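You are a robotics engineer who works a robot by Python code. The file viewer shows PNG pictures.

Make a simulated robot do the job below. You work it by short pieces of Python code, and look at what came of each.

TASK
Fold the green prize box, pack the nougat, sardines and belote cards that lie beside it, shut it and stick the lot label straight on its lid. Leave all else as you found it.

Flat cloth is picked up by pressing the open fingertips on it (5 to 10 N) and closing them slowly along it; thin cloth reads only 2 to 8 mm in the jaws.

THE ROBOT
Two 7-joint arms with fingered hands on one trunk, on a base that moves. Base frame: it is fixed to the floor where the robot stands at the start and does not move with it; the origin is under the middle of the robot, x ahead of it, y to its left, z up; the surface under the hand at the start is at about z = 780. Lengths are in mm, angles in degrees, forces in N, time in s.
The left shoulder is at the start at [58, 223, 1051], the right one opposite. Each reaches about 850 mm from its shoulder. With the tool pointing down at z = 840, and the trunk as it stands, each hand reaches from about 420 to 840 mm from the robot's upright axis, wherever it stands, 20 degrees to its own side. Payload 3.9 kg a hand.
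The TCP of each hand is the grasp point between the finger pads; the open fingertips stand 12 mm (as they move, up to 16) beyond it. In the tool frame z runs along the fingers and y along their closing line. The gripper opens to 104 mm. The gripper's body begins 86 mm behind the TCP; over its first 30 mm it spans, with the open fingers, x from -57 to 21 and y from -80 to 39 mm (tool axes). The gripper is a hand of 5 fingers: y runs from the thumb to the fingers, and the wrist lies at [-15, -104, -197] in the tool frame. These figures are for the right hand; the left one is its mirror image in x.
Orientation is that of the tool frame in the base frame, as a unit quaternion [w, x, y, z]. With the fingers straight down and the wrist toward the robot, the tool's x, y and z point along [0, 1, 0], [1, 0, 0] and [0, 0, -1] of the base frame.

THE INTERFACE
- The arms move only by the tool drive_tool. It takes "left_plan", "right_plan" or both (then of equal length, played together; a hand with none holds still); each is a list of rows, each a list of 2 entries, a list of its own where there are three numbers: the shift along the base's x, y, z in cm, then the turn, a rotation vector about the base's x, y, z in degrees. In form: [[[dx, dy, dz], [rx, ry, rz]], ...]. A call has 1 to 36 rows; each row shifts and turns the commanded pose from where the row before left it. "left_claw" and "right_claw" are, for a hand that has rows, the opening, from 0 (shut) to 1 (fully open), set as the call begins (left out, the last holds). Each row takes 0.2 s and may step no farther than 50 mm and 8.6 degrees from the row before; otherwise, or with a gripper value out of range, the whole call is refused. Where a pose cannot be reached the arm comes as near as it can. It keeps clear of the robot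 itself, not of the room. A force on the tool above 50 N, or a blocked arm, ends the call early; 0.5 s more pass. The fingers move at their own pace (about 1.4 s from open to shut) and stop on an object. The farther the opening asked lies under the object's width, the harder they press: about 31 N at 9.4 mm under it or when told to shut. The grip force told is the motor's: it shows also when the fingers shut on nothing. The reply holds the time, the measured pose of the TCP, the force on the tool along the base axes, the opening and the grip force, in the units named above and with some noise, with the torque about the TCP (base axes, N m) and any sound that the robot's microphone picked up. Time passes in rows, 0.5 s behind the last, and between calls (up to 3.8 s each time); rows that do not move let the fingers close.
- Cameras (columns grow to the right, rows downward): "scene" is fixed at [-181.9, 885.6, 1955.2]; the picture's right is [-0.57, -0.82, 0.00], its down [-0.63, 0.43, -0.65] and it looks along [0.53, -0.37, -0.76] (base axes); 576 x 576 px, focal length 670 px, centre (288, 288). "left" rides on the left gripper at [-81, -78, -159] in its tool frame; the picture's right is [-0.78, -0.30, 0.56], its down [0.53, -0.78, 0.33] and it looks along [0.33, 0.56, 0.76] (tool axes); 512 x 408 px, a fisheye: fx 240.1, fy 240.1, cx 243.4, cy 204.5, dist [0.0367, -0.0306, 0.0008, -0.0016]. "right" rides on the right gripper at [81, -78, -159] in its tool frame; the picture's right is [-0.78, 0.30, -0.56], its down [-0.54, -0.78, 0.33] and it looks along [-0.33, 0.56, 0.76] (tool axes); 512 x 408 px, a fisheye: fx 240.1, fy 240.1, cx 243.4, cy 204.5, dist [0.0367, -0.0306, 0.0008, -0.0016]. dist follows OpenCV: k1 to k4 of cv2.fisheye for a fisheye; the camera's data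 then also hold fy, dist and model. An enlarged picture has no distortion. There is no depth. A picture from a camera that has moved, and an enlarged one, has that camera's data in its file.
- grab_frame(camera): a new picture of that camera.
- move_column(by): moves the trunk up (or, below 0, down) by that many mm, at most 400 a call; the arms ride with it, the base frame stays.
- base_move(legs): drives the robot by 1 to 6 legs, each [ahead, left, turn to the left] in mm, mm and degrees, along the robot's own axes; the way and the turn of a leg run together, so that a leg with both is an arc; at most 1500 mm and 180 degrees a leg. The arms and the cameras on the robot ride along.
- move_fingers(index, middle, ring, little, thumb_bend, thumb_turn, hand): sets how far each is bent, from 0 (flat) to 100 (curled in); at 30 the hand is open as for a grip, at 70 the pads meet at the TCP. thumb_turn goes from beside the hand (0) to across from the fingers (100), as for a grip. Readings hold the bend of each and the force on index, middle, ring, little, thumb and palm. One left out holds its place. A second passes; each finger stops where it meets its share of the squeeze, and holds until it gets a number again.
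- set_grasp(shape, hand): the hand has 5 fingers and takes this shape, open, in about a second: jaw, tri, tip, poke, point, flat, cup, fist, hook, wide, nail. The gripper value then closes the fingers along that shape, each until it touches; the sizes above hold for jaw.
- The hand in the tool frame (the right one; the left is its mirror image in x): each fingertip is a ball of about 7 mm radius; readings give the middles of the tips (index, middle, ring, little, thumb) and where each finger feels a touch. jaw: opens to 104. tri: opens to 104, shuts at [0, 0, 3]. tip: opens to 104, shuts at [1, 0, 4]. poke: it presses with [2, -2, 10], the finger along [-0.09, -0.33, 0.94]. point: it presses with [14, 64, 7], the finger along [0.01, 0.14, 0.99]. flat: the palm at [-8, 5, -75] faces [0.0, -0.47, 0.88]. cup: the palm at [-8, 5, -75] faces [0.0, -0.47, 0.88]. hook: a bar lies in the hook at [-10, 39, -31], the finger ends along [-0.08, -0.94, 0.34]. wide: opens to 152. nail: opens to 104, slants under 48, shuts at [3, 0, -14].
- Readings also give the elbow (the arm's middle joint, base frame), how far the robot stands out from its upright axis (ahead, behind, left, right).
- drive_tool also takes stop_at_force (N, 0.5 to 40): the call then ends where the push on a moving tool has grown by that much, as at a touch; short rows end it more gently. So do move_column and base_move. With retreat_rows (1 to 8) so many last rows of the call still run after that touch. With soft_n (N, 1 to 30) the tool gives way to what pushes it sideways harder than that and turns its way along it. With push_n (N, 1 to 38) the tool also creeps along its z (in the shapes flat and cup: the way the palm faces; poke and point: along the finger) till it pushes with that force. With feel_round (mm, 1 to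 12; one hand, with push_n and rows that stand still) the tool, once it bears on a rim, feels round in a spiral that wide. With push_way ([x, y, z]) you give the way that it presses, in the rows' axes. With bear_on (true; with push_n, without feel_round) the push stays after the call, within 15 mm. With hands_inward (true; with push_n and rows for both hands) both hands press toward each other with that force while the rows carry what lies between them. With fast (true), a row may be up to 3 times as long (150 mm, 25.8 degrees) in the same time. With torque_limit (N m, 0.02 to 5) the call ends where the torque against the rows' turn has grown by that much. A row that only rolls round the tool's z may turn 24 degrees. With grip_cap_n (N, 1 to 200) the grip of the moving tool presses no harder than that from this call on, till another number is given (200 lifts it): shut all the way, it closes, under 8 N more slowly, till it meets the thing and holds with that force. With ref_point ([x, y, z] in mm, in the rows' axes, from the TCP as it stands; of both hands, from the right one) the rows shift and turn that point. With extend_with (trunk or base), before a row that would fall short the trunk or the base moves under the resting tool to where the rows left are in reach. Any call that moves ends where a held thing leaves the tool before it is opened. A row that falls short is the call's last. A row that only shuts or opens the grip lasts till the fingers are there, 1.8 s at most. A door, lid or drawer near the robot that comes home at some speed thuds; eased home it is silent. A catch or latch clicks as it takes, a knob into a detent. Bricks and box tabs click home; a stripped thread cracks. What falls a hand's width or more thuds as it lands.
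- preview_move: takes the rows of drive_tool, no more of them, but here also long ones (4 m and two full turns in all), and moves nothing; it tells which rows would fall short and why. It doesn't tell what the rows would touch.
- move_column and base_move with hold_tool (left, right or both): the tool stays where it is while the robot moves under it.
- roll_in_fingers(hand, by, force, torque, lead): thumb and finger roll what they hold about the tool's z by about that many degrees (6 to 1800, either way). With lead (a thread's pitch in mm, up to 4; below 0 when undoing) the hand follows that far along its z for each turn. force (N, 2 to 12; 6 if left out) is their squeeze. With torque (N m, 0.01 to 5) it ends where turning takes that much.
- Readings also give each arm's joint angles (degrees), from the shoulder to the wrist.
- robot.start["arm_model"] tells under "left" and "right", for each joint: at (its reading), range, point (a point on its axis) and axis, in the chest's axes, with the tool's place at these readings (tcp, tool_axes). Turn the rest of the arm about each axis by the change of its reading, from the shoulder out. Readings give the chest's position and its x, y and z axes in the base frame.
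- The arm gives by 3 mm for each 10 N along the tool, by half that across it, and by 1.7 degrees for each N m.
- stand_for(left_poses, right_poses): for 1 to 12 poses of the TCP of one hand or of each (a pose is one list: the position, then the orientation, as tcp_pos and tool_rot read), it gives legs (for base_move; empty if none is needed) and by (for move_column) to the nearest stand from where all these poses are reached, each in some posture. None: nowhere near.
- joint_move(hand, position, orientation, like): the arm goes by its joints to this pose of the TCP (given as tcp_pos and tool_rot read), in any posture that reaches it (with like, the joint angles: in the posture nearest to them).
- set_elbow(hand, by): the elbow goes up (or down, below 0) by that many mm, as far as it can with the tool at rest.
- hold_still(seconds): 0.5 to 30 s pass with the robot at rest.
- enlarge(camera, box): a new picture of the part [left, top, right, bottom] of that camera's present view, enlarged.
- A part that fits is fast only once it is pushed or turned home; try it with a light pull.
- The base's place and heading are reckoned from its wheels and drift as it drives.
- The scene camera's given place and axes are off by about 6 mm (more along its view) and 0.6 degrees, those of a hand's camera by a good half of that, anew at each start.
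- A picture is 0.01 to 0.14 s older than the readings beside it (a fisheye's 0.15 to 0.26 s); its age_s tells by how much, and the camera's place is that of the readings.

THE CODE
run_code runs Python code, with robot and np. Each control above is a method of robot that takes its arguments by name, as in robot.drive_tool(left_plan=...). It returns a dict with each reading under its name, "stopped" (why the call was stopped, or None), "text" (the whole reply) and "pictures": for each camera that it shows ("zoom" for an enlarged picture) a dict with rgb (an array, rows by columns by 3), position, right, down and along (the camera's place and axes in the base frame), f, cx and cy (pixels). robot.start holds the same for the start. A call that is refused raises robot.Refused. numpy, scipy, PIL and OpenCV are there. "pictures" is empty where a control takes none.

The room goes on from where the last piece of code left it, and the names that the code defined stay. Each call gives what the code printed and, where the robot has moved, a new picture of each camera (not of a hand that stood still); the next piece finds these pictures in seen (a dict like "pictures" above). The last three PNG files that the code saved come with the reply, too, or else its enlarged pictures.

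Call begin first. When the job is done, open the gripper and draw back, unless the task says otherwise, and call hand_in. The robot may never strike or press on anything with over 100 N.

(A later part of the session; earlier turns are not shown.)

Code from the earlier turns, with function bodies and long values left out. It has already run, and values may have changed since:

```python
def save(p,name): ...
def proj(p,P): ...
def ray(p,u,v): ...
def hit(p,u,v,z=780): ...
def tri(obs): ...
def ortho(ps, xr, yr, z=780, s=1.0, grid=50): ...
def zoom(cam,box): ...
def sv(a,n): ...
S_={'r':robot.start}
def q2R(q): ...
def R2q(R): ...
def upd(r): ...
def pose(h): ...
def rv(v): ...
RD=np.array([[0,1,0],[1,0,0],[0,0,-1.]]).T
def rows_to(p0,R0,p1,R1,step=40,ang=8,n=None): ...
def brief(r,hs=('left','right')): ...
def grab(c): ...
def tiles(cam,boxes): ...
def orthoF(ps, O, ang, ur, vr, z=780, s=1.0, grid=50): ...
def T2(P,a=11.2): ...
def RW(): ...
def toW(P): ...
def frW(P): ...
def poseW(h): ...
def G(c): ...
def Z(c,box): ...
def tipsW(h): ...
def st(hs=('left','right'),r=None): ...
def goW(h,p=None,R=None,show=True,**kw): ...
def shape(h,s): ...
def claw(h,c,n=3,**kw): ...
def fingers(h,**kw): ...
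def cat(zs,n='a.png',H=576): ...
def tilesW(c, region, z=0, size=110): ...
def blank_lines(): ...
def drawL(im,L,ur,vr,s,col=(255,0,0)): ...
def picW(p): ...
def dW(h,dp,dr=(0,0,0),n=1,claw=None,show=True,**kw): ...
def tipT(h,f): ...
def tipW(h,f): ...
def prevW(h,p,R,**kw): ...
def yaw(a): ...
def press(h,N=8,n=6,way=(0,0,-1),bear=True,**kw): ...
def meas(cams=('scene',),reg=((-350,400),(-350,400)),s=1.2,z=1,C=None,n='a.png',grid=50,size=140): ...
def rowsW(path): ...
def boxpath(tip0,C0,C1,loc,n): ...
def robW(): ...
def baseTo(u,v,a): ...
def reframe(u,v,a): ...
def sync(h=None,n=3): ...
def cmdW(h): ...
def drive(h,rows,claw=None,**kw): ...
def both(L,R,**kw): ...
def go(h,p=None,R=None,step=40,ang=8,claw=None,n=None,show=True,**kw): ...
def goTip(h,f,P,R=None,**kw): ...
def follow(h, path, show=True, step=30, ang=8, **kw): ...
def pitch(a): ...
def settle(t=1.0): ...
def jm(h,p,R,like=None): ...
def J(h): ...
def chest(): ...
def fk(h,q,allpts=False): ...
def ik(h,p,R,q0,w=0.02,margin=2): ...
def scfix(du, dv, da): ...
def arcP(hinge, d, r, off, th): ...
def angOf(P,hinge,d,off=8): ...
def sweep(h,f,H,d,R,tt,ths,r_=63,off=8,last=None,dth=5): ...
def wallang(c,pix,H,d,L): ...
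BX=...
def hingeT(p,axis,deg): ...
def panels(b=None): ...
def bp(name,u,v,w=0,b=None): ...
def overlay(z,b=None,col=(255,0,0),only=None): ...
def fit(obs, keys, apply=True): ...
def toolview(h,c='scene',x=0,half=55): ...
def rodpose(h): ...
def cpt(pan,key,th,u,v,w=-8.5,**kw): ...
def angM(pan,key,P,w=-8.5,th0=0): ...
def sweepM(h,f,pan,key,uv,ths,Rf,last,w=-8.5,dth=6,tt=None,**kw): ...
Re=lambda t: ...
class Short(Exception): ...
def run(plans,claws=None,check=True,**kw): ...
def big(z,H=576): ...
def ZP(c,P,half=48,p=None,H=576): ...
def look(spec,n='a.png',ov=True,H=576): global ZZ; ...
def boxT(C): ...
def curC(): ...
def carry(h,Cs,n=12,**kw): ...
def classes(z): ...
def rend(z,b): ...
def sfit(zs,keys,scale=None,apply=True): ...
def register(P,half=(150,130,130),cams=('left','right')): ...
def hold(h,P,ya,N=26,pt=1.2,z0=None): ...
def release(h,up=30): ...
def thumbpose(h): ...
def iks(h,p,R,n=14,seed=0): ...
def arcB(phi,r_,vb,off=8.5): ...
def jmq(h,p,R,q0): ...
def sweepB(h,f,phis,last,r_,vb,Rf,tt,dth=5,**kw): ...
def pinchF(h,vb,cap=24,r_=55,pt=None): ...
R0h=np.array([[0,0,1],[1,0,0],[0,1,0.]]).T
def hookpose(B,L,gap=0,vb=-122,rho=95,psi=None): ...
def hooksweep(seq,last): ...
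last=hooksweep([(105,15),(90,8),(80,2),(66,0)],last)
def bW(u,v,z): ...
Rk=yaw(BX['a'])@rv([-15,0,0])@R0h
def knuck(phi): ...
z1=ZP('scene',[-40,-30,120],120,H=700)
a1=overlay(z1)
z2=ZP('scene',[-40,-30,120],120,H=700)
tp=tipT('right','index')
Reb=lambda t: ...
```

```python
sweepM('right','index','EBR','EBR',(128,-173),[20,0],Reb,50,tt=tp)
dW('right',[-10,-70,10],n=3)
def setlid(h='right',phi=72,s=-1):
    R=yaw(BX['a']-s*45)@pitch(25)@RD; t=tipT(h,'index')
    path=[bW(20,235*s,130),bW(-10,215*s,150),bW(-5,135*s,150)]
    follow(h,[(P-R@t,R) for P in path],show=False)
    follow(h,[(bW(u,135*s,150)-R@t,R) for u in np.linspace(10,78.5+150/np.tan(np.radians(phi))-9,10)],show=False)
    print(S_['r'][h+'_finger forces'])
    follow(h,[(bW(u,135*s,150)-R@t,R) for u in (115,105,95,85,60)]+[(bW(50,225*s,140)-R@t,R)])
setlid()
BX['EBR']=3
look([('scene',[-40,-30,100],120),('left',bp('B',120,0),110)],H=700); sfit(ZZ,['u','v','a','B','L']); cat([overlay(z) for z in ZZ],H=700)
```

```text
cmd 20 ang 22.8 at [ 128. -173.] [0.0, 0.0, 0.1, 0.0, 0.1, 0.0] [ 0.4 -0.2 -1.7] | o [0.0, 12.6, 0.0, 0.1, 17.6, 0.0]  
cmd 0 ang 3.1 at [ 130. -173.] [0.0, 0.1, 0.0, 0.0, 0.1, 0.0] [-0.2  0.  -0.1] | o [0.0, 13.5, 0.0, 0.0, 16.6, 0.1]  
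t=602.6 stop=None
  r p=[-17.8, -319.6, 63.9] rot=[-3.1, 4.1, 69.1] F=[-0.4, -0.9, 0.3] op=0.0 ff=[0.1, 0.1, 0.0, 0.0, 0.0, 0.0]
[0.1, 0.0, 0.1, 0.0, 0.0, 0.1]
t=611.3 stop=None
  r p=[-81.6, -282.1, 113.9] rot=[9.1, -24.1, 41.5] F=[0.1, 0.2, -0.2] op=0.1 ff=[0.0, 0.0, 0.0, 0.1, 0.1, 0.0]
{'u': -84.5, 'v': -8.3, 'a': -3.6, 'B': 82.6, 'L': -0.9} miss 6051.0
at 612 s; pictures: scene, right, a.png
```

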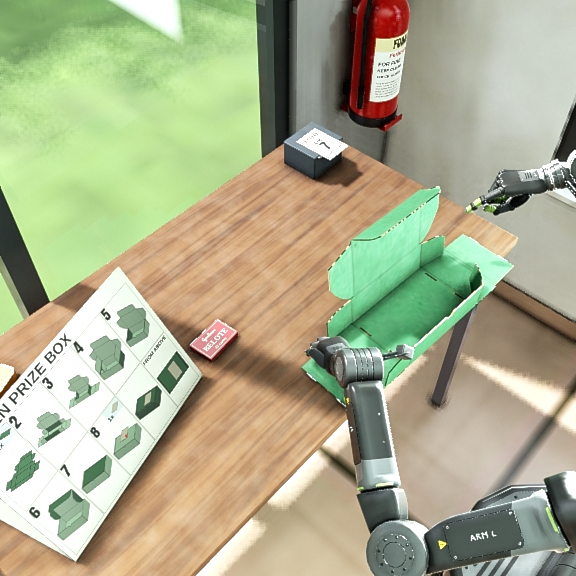

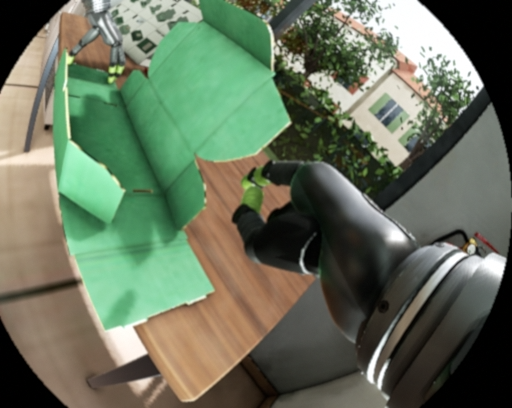

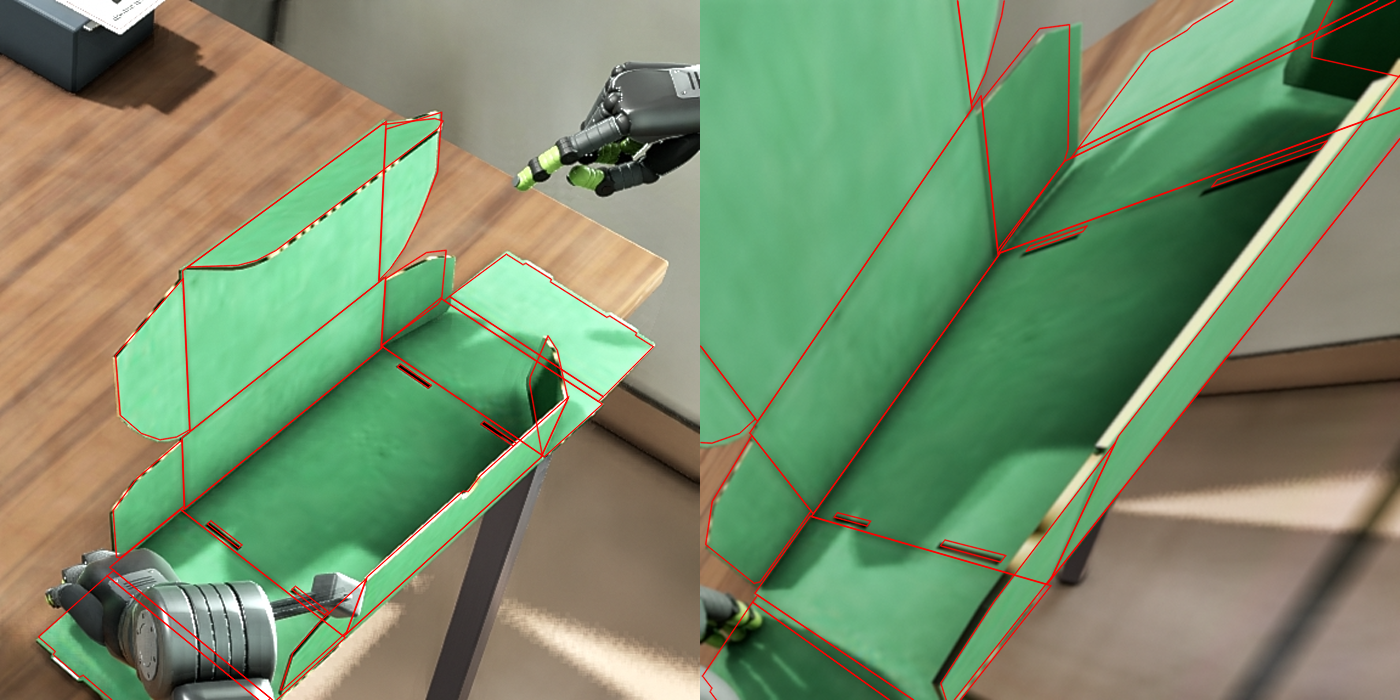

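```python
BX['v']=-7.5; BX['EBR']=8
Reb=lambda t: yaw(BX['a']+72-17*np.clip(t,0,130)/130)@pitch(3)@RD@rv([0,12*(1-np.clip(t,0,70)/70),0])
goTip('right','index',cpt('EBR','EBR',-8,92,-230)+[0,0,30],Reb(0))
goTip('right','index',cpt('EBR','EBR',-8,92,-225),Reb(0))
goTip('right','index',cpt('EBR','EBR',-8,92,-178),Reb(0)); print(tipsW('right').round())
sweepM('right','index','EBR','EBR',(92,-178),[15,30,45,60],Reb,-8,tt=tp)
BX['EBR']=60
look([('scene',bW(40,-130,60),70),('right',bW(50,-140,40),90),('left',bW(50,-120,40),50)])
```

```text
Traceback (most recent call last):
  File "code12", line 27, in goW
    r=go(h,None if p is None else frW(p),None if R is None else RW()@R,show=False,**kw)
  File "code28", line 34, in go
    r=drive(h,rows[:36],claw,**kw); rows=rows[36:]
  File "code28", line 27, in drive
    def drive(h,rows,claw=None,**kw): return run({h:rows},{h:claw},**kw)
                                             ~~~^^^^^^^^^^^^^^^^^^^^^^^^
  File "code41", line 7, in run
    if 'fall short' in t: raise Short(' | '.join(l for l in t.split('\n') if 'short' in l))
                          ^^^^^^^^^^^^^^^^^^^^^^^^^^^^^^^^^^^^^^^^^^^^^^^^^^^^^^^^^^^^^^^^^
Short: right hand would fall short: row 5 (row 5: the arm is stretched; short by 4.0 mm and 1.0 degrees; the last pose is in reach with the trunk moved by -150.0 mm; with extend_with the robot looks for a place from which the rows are in reach)
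at 614 s; pictures: scene
```

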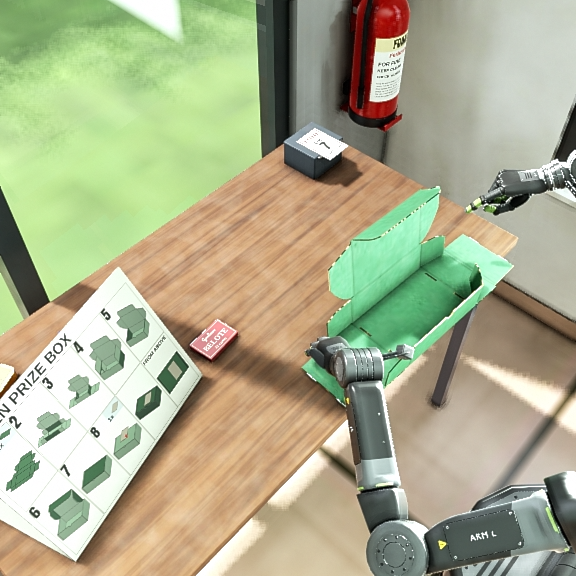

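```python
Reb=lambda t: yaw(BX['a']+62-7*np.clip(t,0,130)/130)@pitch(3)@RD@rv([0,12*(1-np.clip(t,0,70)/70),0])
goTip('right','index',cpt('EBR','EBR',-5,92,-222)+[0,0,30],Reb(0))
goTip('right','index',cpt('EBR','EBR',-5,92,-215),Reb(0))
goTip('right','index',cpt('EBR','EBR',-5,92,-179),Reb(0)); print(tipsW('right').round())
sweepM('right','index','EBR','EBR',(92,-178),[15,30,45,60],Reb,-5,tt=tp)
BX['EBR']=60
look([('scene',bW(40,-130,60),70),('right',bW(50,-140,40),90),('left',bW(50,-120,40),50)])
```

```text
t=617.5 stop=None
  r p=[-21.6, -293.6, 34.6] rot=[12.1, 3.3, 58.6] F=[0.3, 0.3, -0.2] op=0.1 ff=[0.0, 0.0, 0.1, 0.0, 0.1, 0.0]
t=618.6 stop=None
  r p=[-22.0, -288.6, 5.5] rot=[12.1, 3.2, 58.6] F=[0.2, -0.0, 0.8] op=0.1 ff=[0.1, 0.0, 0.0, 0.1, 0.1, 0.1]
t=619.3 stop=None
  r p=[-23.9, -251.6, 6.2] rot=[12.0, 3.4, 58.6] F=[0.1, -0.0, 1.4] op=0.1 ff=[0.0, 0.1, 0.1, 0.1, 0.0, 0.0]
[[  -4. -192.   12.]
 [ -11. -271.   60.]
 [   0. -282.   63.]
 [  12. -289.   64.]
 [ -19. -220.   37.]]
cmd 15 ang 16.1 at [  92. -181.] [0.3, 0.0, 0.2, 0.1, 0.0, 0.0] [ 0.6  0.4 -1. ] | o [0.0, 13.6, 0.0, 0.1, 16.9, 0.0]  
cmd 30 ang 31.2 at [  90. -180.] [0.8, 0.0, 0.1, 0.0, 0.0, 0.0] [ 0.2  0.4 -0.4] | o [0.0, 13.3, 0.0, 0.0, 17.2, 0.0]  
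cmd 45 ang 46.7 at [  90. -182.] [0.7, 0.0, 0.1, 0.1, 0.0, 0.0] [ 1.9 -0.5 -1.1] | o [0.1, 13.7, 0.0, 0.0, 16.4, 0.0]  
cmd 60 ang 61.5 at [  90. -182.] [0.7, 0.0, 0.0, 0.0, 0.0, 0.0] [-0.3 -0.2  0.5] | o [0.0, 14.1, 0.1, 0.0, 15.5, 0.0]
at 624 s; pictures: scene, right, a.png
```

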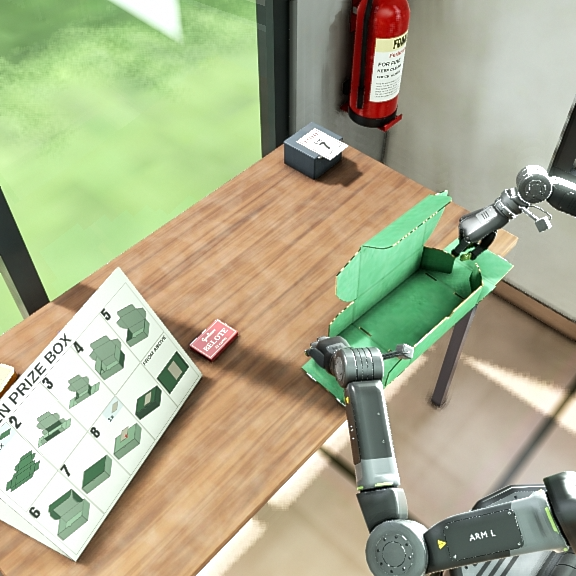

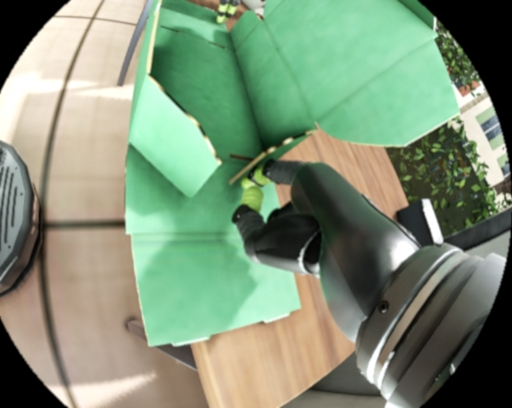

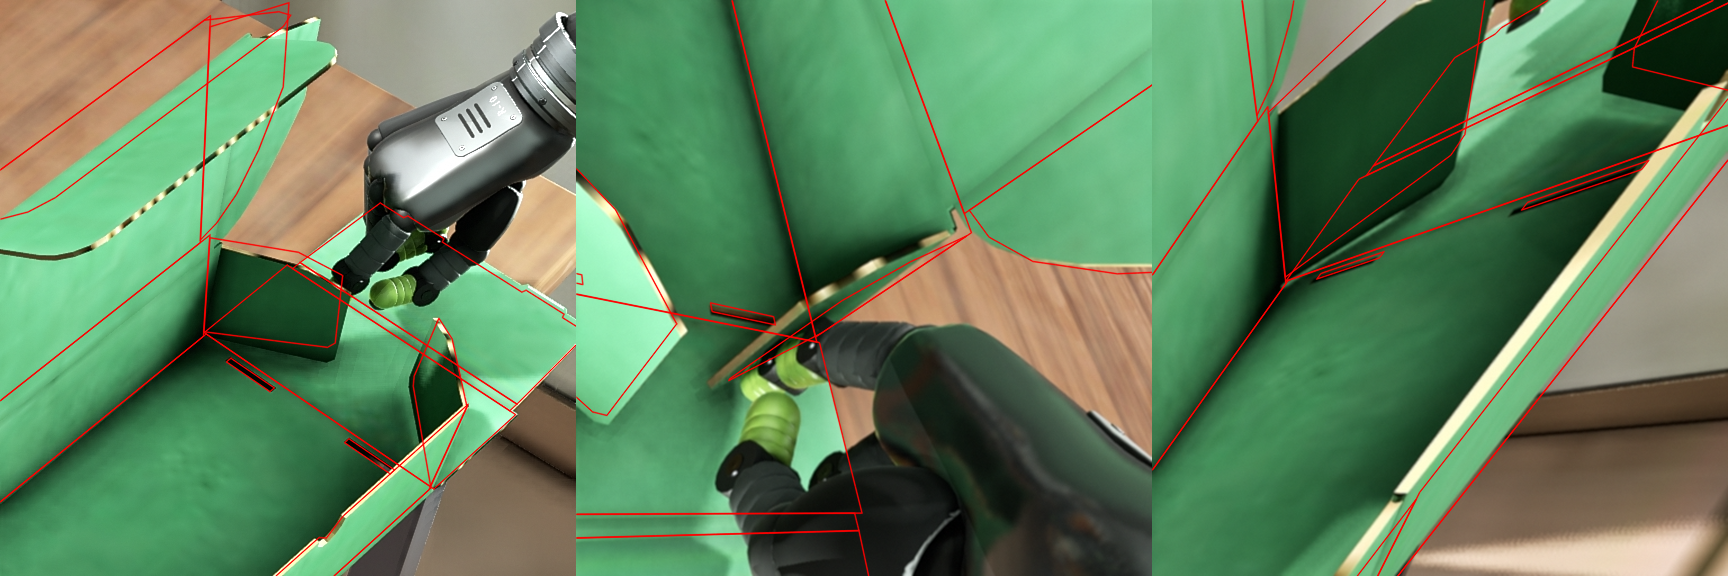

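```python
BX['B']=87
Reb2=lambda t: yaw(BX['a']+59+7*np.clip((t-60)/25,0,1))@pitch(0)@RD
sweepM('right','index','EBR','EBR',(95,-177),[80,100,115,130],Reb2,60,tt=tp)
BX['EBR']=130
look([('scene',bW(40,-100,60),60),('right',bW(50,-100,40),90)],n='b.png')
sweepM('right','index','EBR','EBR',(95,-177),[110,95,85,75],Reb2,130,tt=tp)
dW('right',[0,-40,30],n=3)
BX['EBR']=90
look([('scene',bW(40,-100,60),60),('right',bW(50,-110,40),90),('left',bW(50,-120,40),50)])
```

```text
cmd 80 ang 82.1 at [  93. -180.] [0.8, 0.0, 0.0, 0.1, 0.0, 0.0] [-0.2  0.  -0.7] | o [0.0, 13.7, 0.0, 0.1, 16.5, 0.0]  
cmd 100 ang 99.1 at [  95. -179.] [0.6, 0.0, 0.0, 0.0, 0.0, 0.1] [-0.1 -0.5 -0.6] | o [0.1, 12.8, 0.0, 0.0, 16.9, 0.0]  
cmd 115 ang 114.8 at [  95. -180.] [0.7, 0.1, 0.0, 0.0, 0.1, 0.0] [ 0.3 -1.3  0.7] | o [0.0, 14.4, 0.1, 0.1, 15.7, 0.0]  
cmd 130 ang 127.7 at [  93. -179.] [0.9, 0.0, 0.0, 0.0, 0.0, 0.0] [-0.3 -1.  -0.1] | o [0.0, 13.3, 0.0, 0.0, 17.0, 0.1]  
cmd 110 ang 109.5 at [  95. -178.] [0.3, 0.0, 0.0, 0.0, 0.0, 0.0] [-0.6 -0.6  1. ] | o [0.0, 13.1, 0.0, 0.0, 17.0, 0.0]  
cmd 95 ang 92.4 at [  95. -179.] [0.2, 0.0, 0.0, 0.0, 0.0, 0.0] [-0.5  0.3 -0.1] | o [0.0, 13.8, 0.0, 0.0, 16.2, 0.1]  
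cmd 85 ang 83.8 at [  97. -178.] [0.0, 0.0, 0.0, 0.0, 0.0, 0.1] [-0.3 -0.  -0.1] | o [0.0, 12.0, 0.0, 0.1, 17.7, 0.0]  
cmd 75 ang 74.1 at [  96. -180.] [0.0, 0.0, 0.1, 0.0, 0.0, 0.0] [ 0.1  0.2 -0.1] | o [0.0, 15.0, 0.0, 0.1, 14.7, 0.1]  
t=635.9 stop=None
  r p=[-92.7, -252.8, 51.6] rot=[-0.0, -0.2, 60.1] F=[-0.7, -0.2, 0.5] op=96.1 ff=[0.0, 0.0, 0.1, 0.0, 0.0, 0.0]
at 636 s; pictures: scene, right, b.png, a.png
```

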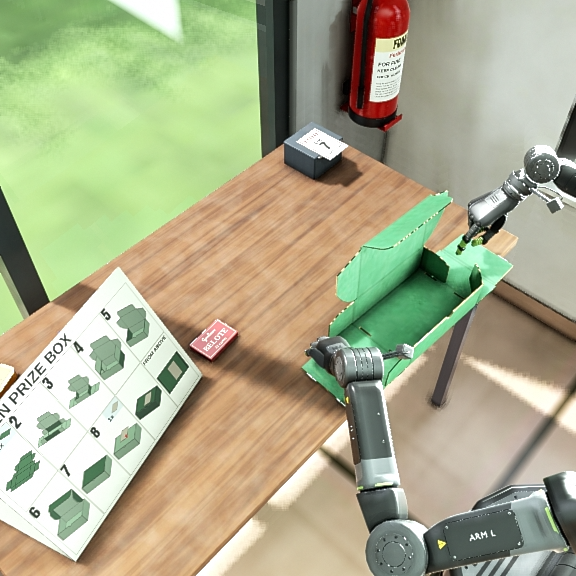

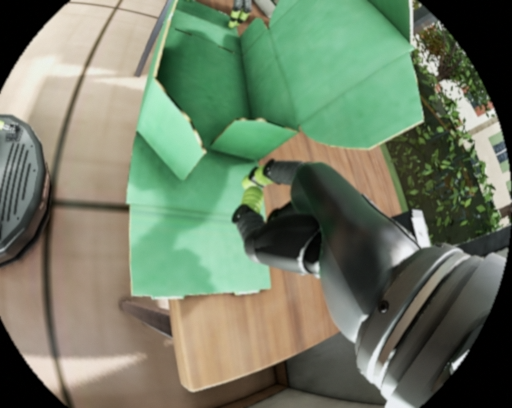

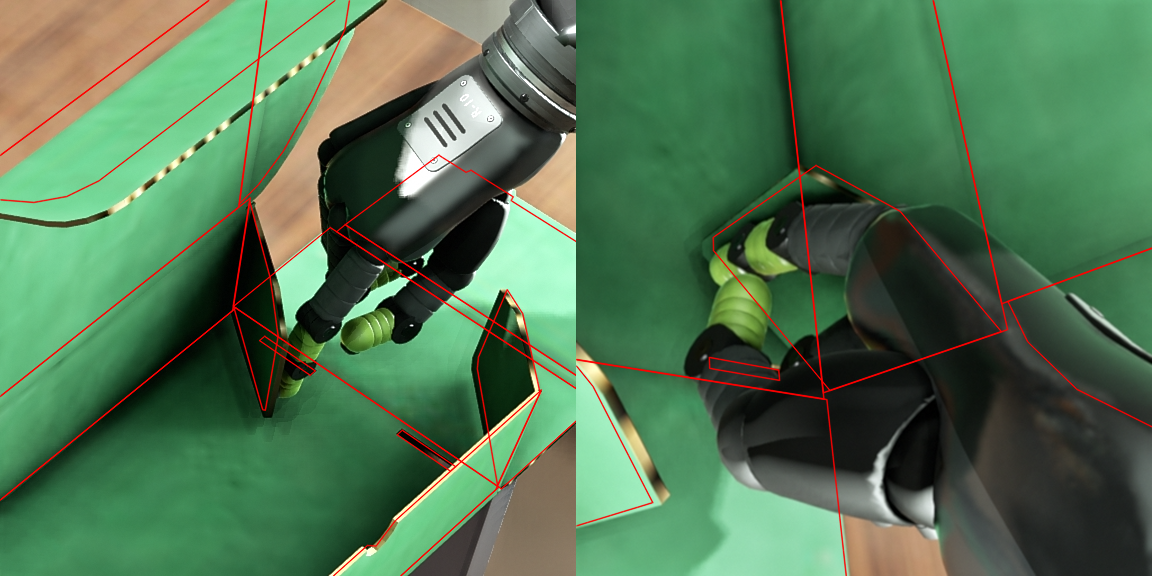

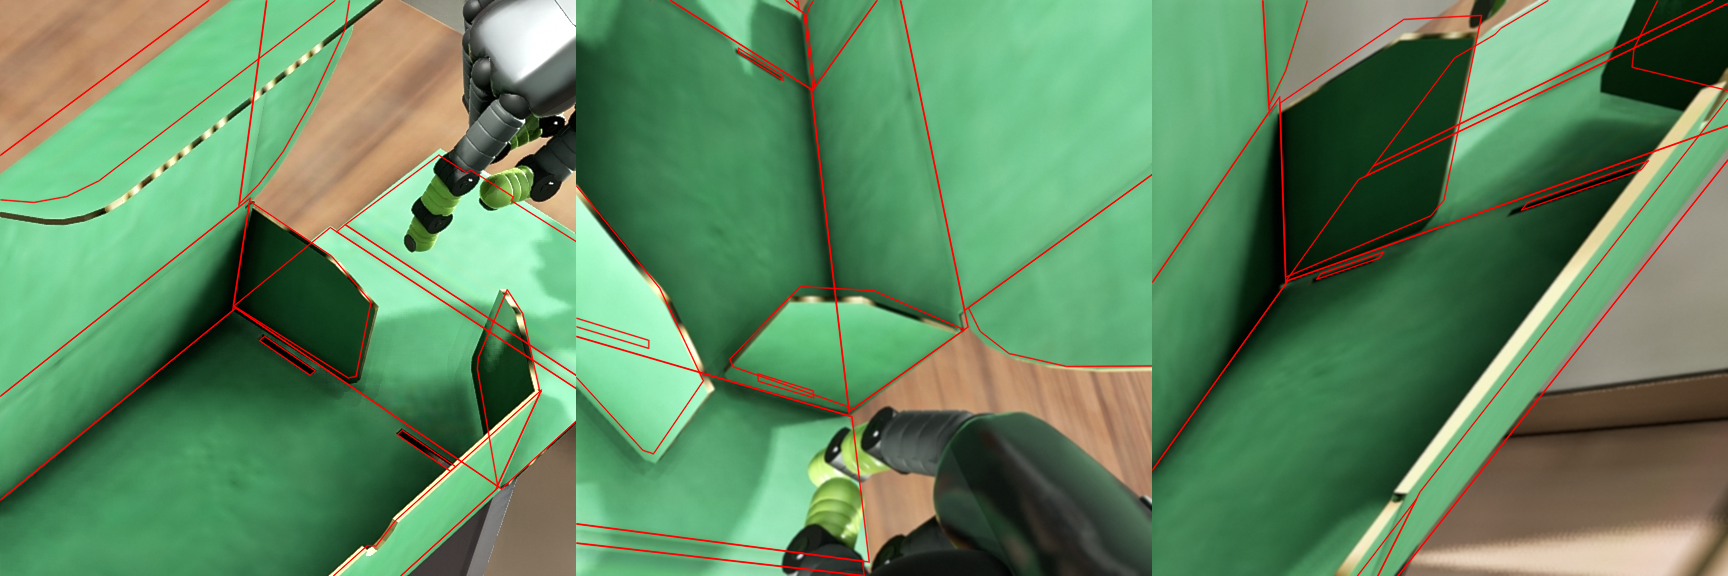

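```python
BX['B']=89.5; BX['F']=87; BX['EFR']=44
Ref=lambda t: yaw(BX['a']+62+6*np.clip((t-45)/60,0,1))@RD
goTip('right','index',cpt('EFR','EFR',25,-95,-180)+[0,-25,45],Ref(30)) if False else None
# come round the outside of the ear's end
t=tp; R=Ref(45)
follow('right',[(bW(0,-215,55)-R@t,R),(bW(-45,-215,30)-R@t,R),(cpt('EFR','EFR',27,-97,-180)-R@t,R)])
sweepM('right','index','EFR','EFR',(-97,-177),[45,65,85,100,115,132],Ref,27,tt=tp)
BX['EFR']=130
look([('scene',bW(-40,-100,60),60),('right',bW(-40,-100,40),90)],n='b.png')
sweepM('right','index','EFR','EFR',(-97,-177),[110,95,85,75],Ref,132,tt=tp)
dW('right',[0,-40,30],n=3)
BX['EFR']=90
look([('scene',bW(0,-100,60),60),('right',bW(0,-110,40),90),('left',bW(0,-120,40),60)])
```

```text
t=639.9 stop=None
  r p=[-177.3, -242.5, 20.5] rot=[-0.4, -0.0, 58.6] F=[-0.1, -0.3, -0.1] op=96.1 ff=[0.1, 0.0, 0.0, 0.1, 0.0, 0.0]
cmd 45 ang 42.5 at [ -96. -177.] [0.0, 0.0, 0.0, 0.0, 0.0, 0.1] [-0.7  0.7 -0.1] | o [0.1, 11.8, 0.1, 0.0, 17.4, 0.0]  
cmd 65 ang 61.3 at [ -97. -176.] [0.4, 0.0, 0.1, 0.0, 0.0, 0.0] [-0.1  0.4  0. ] | o [0.1, 12.4, 0.0, 0.0, 17.2, 0.0]  
cmd 85 ang 83.7 at [ -97. -175.] [0.8, 0.1, 0.1, 0.0, 0.0, 0.1] [ 0.1 -0.6 -0.5] | o [0.1, 12.3, 0.0, 0.1, 17.2, 0.1]  
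cmd 100 ang 98.5 at [ -98. -176.] [0.8, 0.0, 0.1, 0.1, 0.0, 0.1] [ 0.2 -1.   0.2] | o [0.1, 12.4, 0.0, 0.0, 17.8, 0.1]  
cmd 115 ang 115.5 at [ -98. -173.] [0.7, 0.0, 0.0, 0.1, 0.1, 0.0] [-0.4 -1.1  0. ] | o [0.1, 13.3, 0.0, 0.1, 16.7, 0.1]  
cmd 132 ang 132.0 at [ -96. -176.] [1.1, 0.0, 0.0, 0.0, 0.0, 0.1] [ 0.2 -1.8 -0.2] | o [0.1, 13.1, 0.0, 0.0, 17.0, 0.1]  
cmd 110 ang 110.7 at [ -96. -175.] [0.4, 0.0, 0.0, 0.1, 0.0, 0.1] [ 0.3 -1.   0.8] | o [0.0, 14.4, 0.0, 0.0, 15.5, 0.0]  
cmd 95 ang 94.9 at [ -97. -175.] [0.1, 0.1, 0.0, 0.1, 0.1, 0.0] [ 0.5 -0.5  0.7] | o [0.1, 12.6, 0.0, 0.0, 17.3, 0.0]  
cmd 85 ang 85.8 at [ -99. -174.] [0.0, 0.0, 0.1, 0.0, 0.1, 0.0] [ 0.1 -0.2 -0.9] | o [0.0, 12.7, 0.0, 0.0, 17.0, 0.1]  
cmd 75 ang 74.8 at [ -97. -175.] [0.0, 0.1, 0.1, 0.0, 0.0, 0.0] [-0.4  0.2  0.5] | o [0.0, 12.9, 0.0, 0.1, 17.1, 0.0]  
t=652.4 stop=None
  r p=[-136.9, -248.6, 52.9] rot=[-0.4, -0.1, 61.3] F=[0.2, 0.7, 0.4] op=96.1 ff=[0.0, 0.0, 0.1, 0.0, 0.0, 0.0]
at 653 s; pictures: scene, right, b.png, a.png
```

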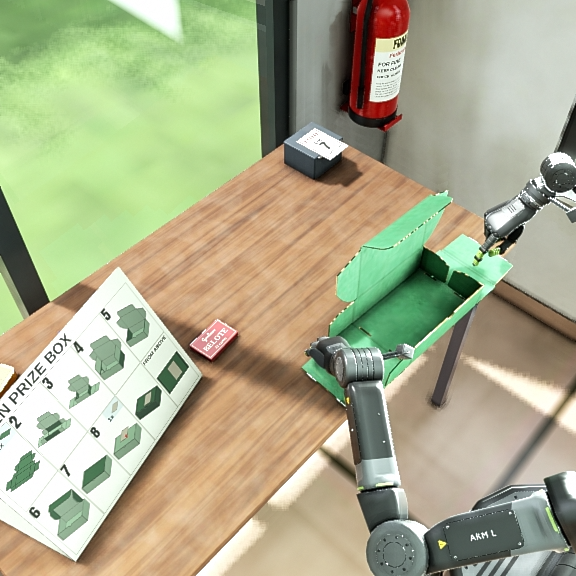

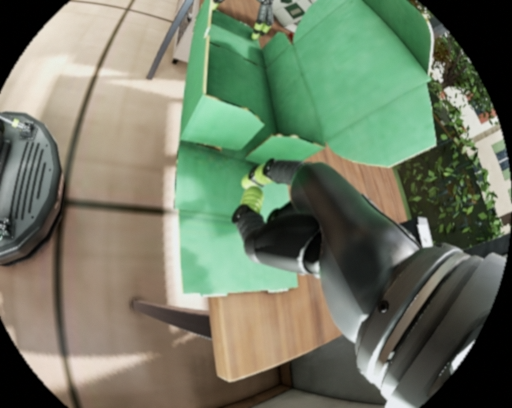

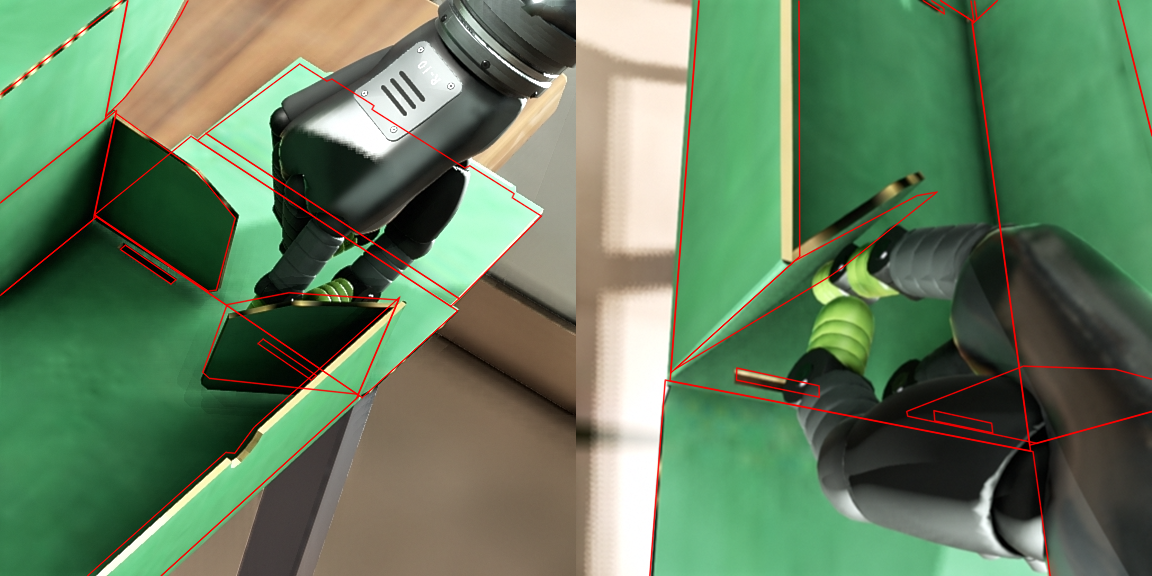

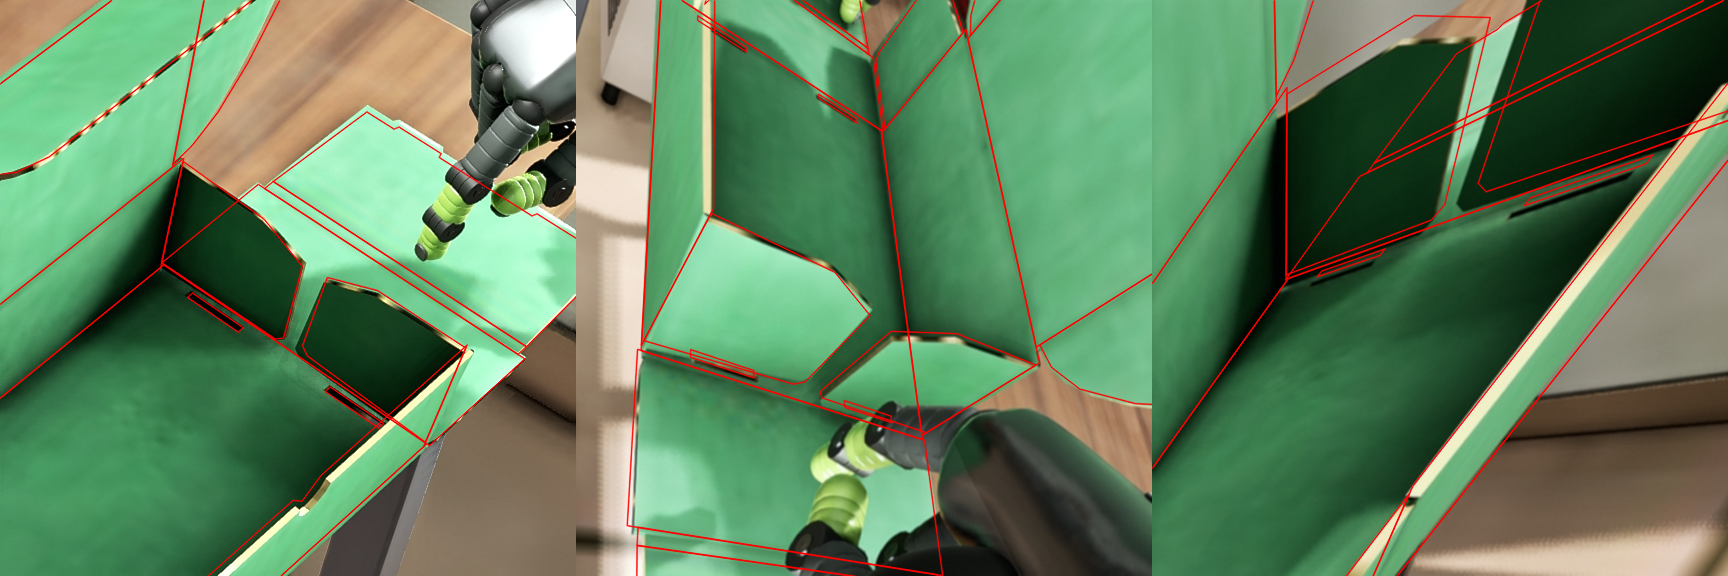

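```python
goW('right',[-150,-260,170],yaw(40)@RD); shape('right','jaw')
release('left',40)
goW('left',[-60,290,70],yaw(-15)@RD); shape('left','point'); settle(1.0)
Rl=yaw(-15)@RD
goTip('left','index',bW(88,245,40),Rl); goTip('left','index',bW(88,245,20),Rl)
dW('left',[0,0,-18],n=9,stop_at_force=1.5); print(tipW('left','index'))
dW('left',[-31,0,0],n=8,push_n=1.5,push_way=[0,0,-1])
dW('left',[6,0,0]); release('left',50)
BX['u']=-89;BX['a']=1
look([('scene',[-60,-30,60],120),('right',[-70,0,40],130),('left',[-70,100,40],130)],H=600); sfit(ZZ,['u','v','a']); cat([overlay(z) for z in ZZ],H=600)
```

```text
t=656.6 stop=None
  r p=[-152.6, -262.5, 171.1] rot=[0.0, 0.3, 40.2] F=[0.8, 0.5, -0.2] op=96.1 ff=[0.0, 0.0, 0.0, 0.1, 0.0, 0.0]
   (resync left e=12.3 ea=1.1) []
t=660.0 stop=None
  l p=[-65.6, 237.5, 33.1] rot=[-0.1, -1.3, -28.1] F=[-0.0, -0.2, 0.4] op=101.6 ff=[0.0, 0.0, 0.1, 0.0, 0.1, 0.0]
t=661.0 stop=None
  l p=[-59.2, 289.7, 69.7] rot=[0.0, 0.2, -14.8] F=[-0.1, 0.1, -0.3] op=101.6 ff=[0.0, 0.0, 0.0, 0.0, 0.0, 0.0]
t=664.6 stop=None
  l p=[-40.2, 260.5, 40.8] rot=[0.0, 0.2, -14.8] F=[0.4, 0.3, -0.9] op=0.2 ff=[0.0, 0.1, 0.1, 0.0, 0.0, 0.1]
t=665.9 stop=None
  l p=[-39.9, 260.5, 20.9] rot=[0.0, 0.2, -14.8] F=[0.2, -0.1, 0.2] op=0.2 ff=[0.0, 0.0, 0.0, 0.0, 0.0, 0.1]
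t=668.4 stop=stopped in row 9 (left hand): the force on the tool changed by as much as was asked; the commanded pose now lies on the row's line, as far along as the tool got
  l p=[-40.3, 260.2, 5.0] rot=[-0.1, -0.1, -14.8] F=[-0.5, 0.0, 0.3] op=0.2 ff=[0.9, 0.1, 0.0, 0.0, 0.0, 0.0]
[ 17.36926879 230.92429905   5.40978643]
t=670.5 stop=None
  l p=[-71.0, 260.3, 5.8] rot=[-0.1, -0.2, -14.8] F=[0.9, -0.6, 1.6] op=96.0 ff=[2.4, 0.0, 0.0, 0.1, 0.0, 0.0]
t=671.3 stop=None
  l p=[-65.2, 259.4, 6.5] rot=[-0.0, -0.3, -14.8] F=[-1.5, -0.5, 3.2] op=96.0 ff=[3.4, 0.0, 0.0, 0.0, 0.1, 0.1]
t=673.2 stop=None
  l p=[-65.1, 259.6, 55.9] rot=[0.0, 0.0, -14.6] F=[-0.4, 0.4, -0.2] op=0.1 ff=[0.0, 0.0, 0.0, 0.1, 0.0, 0.0]
{'u': -92.2, 'v': -10.5, 'a': 0.9} miss 7468.0
at 673 s; pictures: scene, right, left, a.png
```

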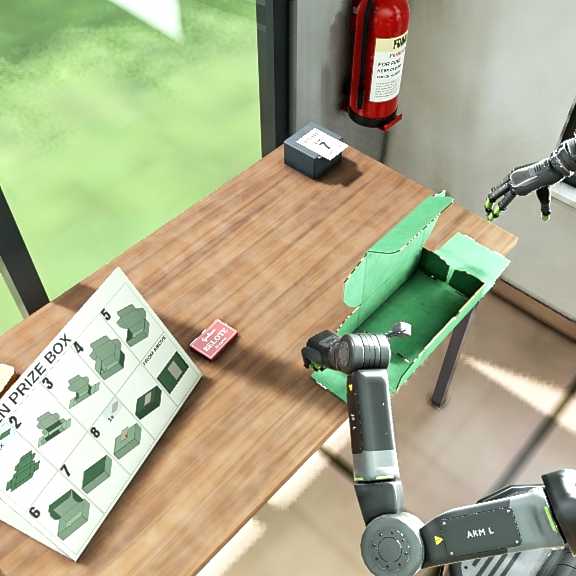

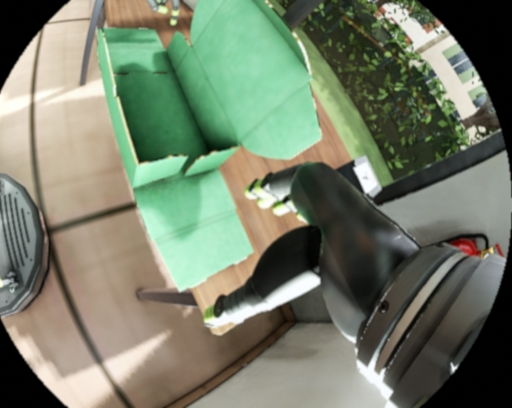

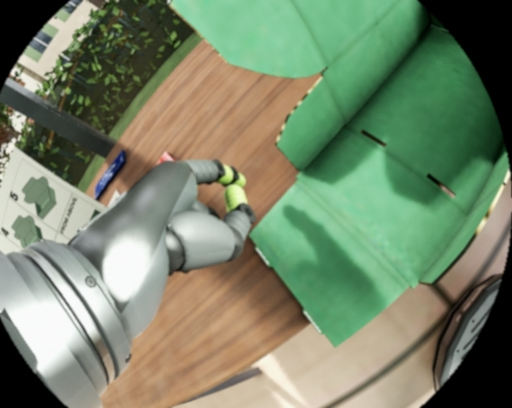

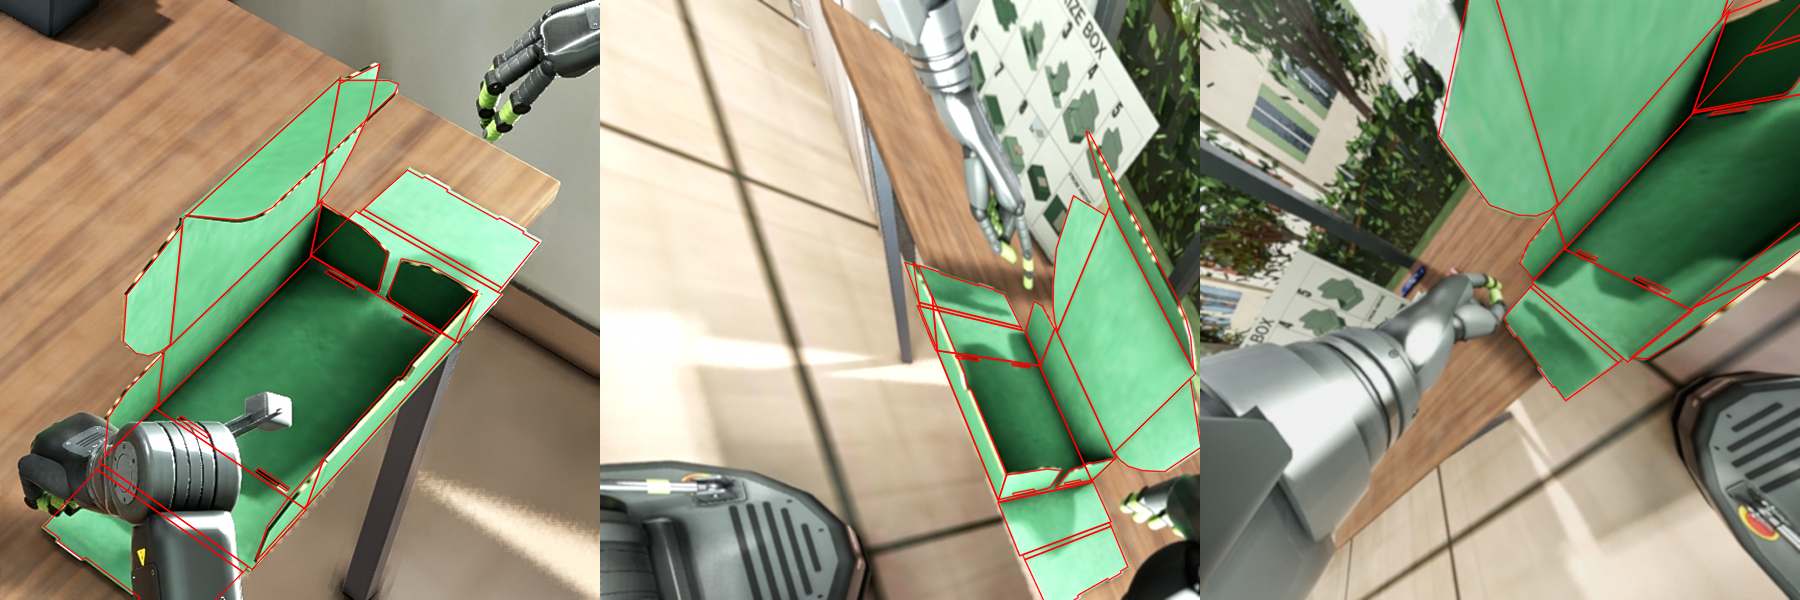

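```python
claw('right',0.7,4)
Rh=yaw(BX['a']+70)@pitch(1.2)@RD
goW('right',bW(-70,-150,115),Rh); goW('right',bW(-8,-42,102),Rh)
hold('right',bW(-7,-42,0),BX['a']+70,24); J('right')
tl=tipT('left','index'); print(tl)
Rebl=lambda t: yaw(BX['a']-62-4*np.clip((t-60)/25,0,1))@pitch(3*(1-np.clip(t,0,70)/70))@RD@rv([0,-12*(1-np.clip(t,0,70)/70),0])
goTip('left','index',cpt('EBL','EBL',-12,92,222)+[0,0,30],Rebl(0)); J('left')
goTip('left','index',cpt('EBL','EBL',-12,92,215),Rebl(0))
goTip('left','index',cpt('EBL','EBL',-12,92,179),Rebl(0))
sweepM('left','index','EBL','EBL',(92,177),[10,25,45,60],Rebl,-12,tt=tl)
BX['EBL']=60
look([('scene',bW(20,60,60),80),('left',bW(50,140,40),90),('right',bW(50,120,40),60)])
```

```text
(resync right e=6.6 ea=0.7) []
t=676.8 stop=None
  r p=[-166.3, -160.3, 115.5] rot=[0.8, -0.4, 71.3] F=[0.3, -0.5, 0.1] op=73.8 ff=[0.0, 0.1, 0.0, 0.0, 0.0, 0.1]
t=678.3 stop=None
  r p=[-96.8, -54.6, 105.8] rot=[0.6, -0.9, 70.7] F=[0.2, 1.0, -0.3] op=73.8 ff=[0.0, 0.1, 0.1, 0.1, 0.0, 0.0]
t=683.0 stop=None
  r p=[-95.4, -52.4, 14.3] rot=[-0.0, -1.0, 70.8] F=[-1.5, -0.6, 23.2] op=74.0 ff=[0.1, 5.3, 0.1, 0.0, 18.2, 0.1]
[[-86.4, -9.7, 11.0], [-70.1, -14.4, 12.2], [-110.7, -95.1, 10.9]]
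  j right [67.4, 32.9, -51.6, 91.0, 78.2, -73.4, -26.2] elbow [-334. -351.  125.]
[-13.9  63.    0.1]
t=684.9 stop=None
  l p=[-5.0, 271.3, 37.7] rot=[-12.5, 3.7, -61.5] F=[-0.3, 0.1, 0.8] op=0.1 ff=[0.1, 0.0, 0.0, 0.1, 0.0, 0.0]
  j left [76.8, 28.8, -38.2, 48.1, 86.2, -87.7, -49.2] elbow [-311.  409.  169.]
t=686.4 stop=None
  l p=[-5.0, 264.3, 5.6] rot=[-12.5, 3.6, -61.1] F=[-0.6, -0.9, -0.5] op=0.1 ff=[0.0, 0.0, 0.0, 0.1, 0.0, 0.1]
t=687.1 stop=None
  l p=[-13.9, 229.3, 7.9] rot=[-12.4, 3.6, -61.1] F=[-0.6, -0.8, 0.5] op=0.1 ff=[0.0, 0.0, 0.1, 0.1, 0.0, 0.0]
cmd 10 ang 10.0 at [ 90. 177.] [0.7, 0.0, 0.0, 0.0, 0.0, 0.0] [ 1.2 -0.1  0.3] | o [4.0, 1.5, 0.0, 0.0, 18.8, 0.0]  
cmd 25 ang 22.9 at [ 90. 178.] [0.9, 0.1, 0.1, 0.0, 0.0, 0.1] [ 0.8  0.2 -0.4] | o [3.1, 1.0, 0.0, 0.1, 19.9, 0.1]  
cmd 45 ang 43.8 at [ 90. 179.] [0.9, 0.0, 0.0, 0.1, 0.0, 0.0] [1.  0.5 0.2] | o [3.6, 1.3, 0.0, 0.0, 19.1, 0.1]  
cmd 60 ang 59.4 at [ 91. 179.] [0.8, 0.0, 0.0, 0.0, 0.0, 0.1] [ 1.   0.2 -0.2] | o [3.6, 1.0, 0.0, 0.0, 18.9, 0.0]
at 691 s; pictures: scene, right, left, a.png
```

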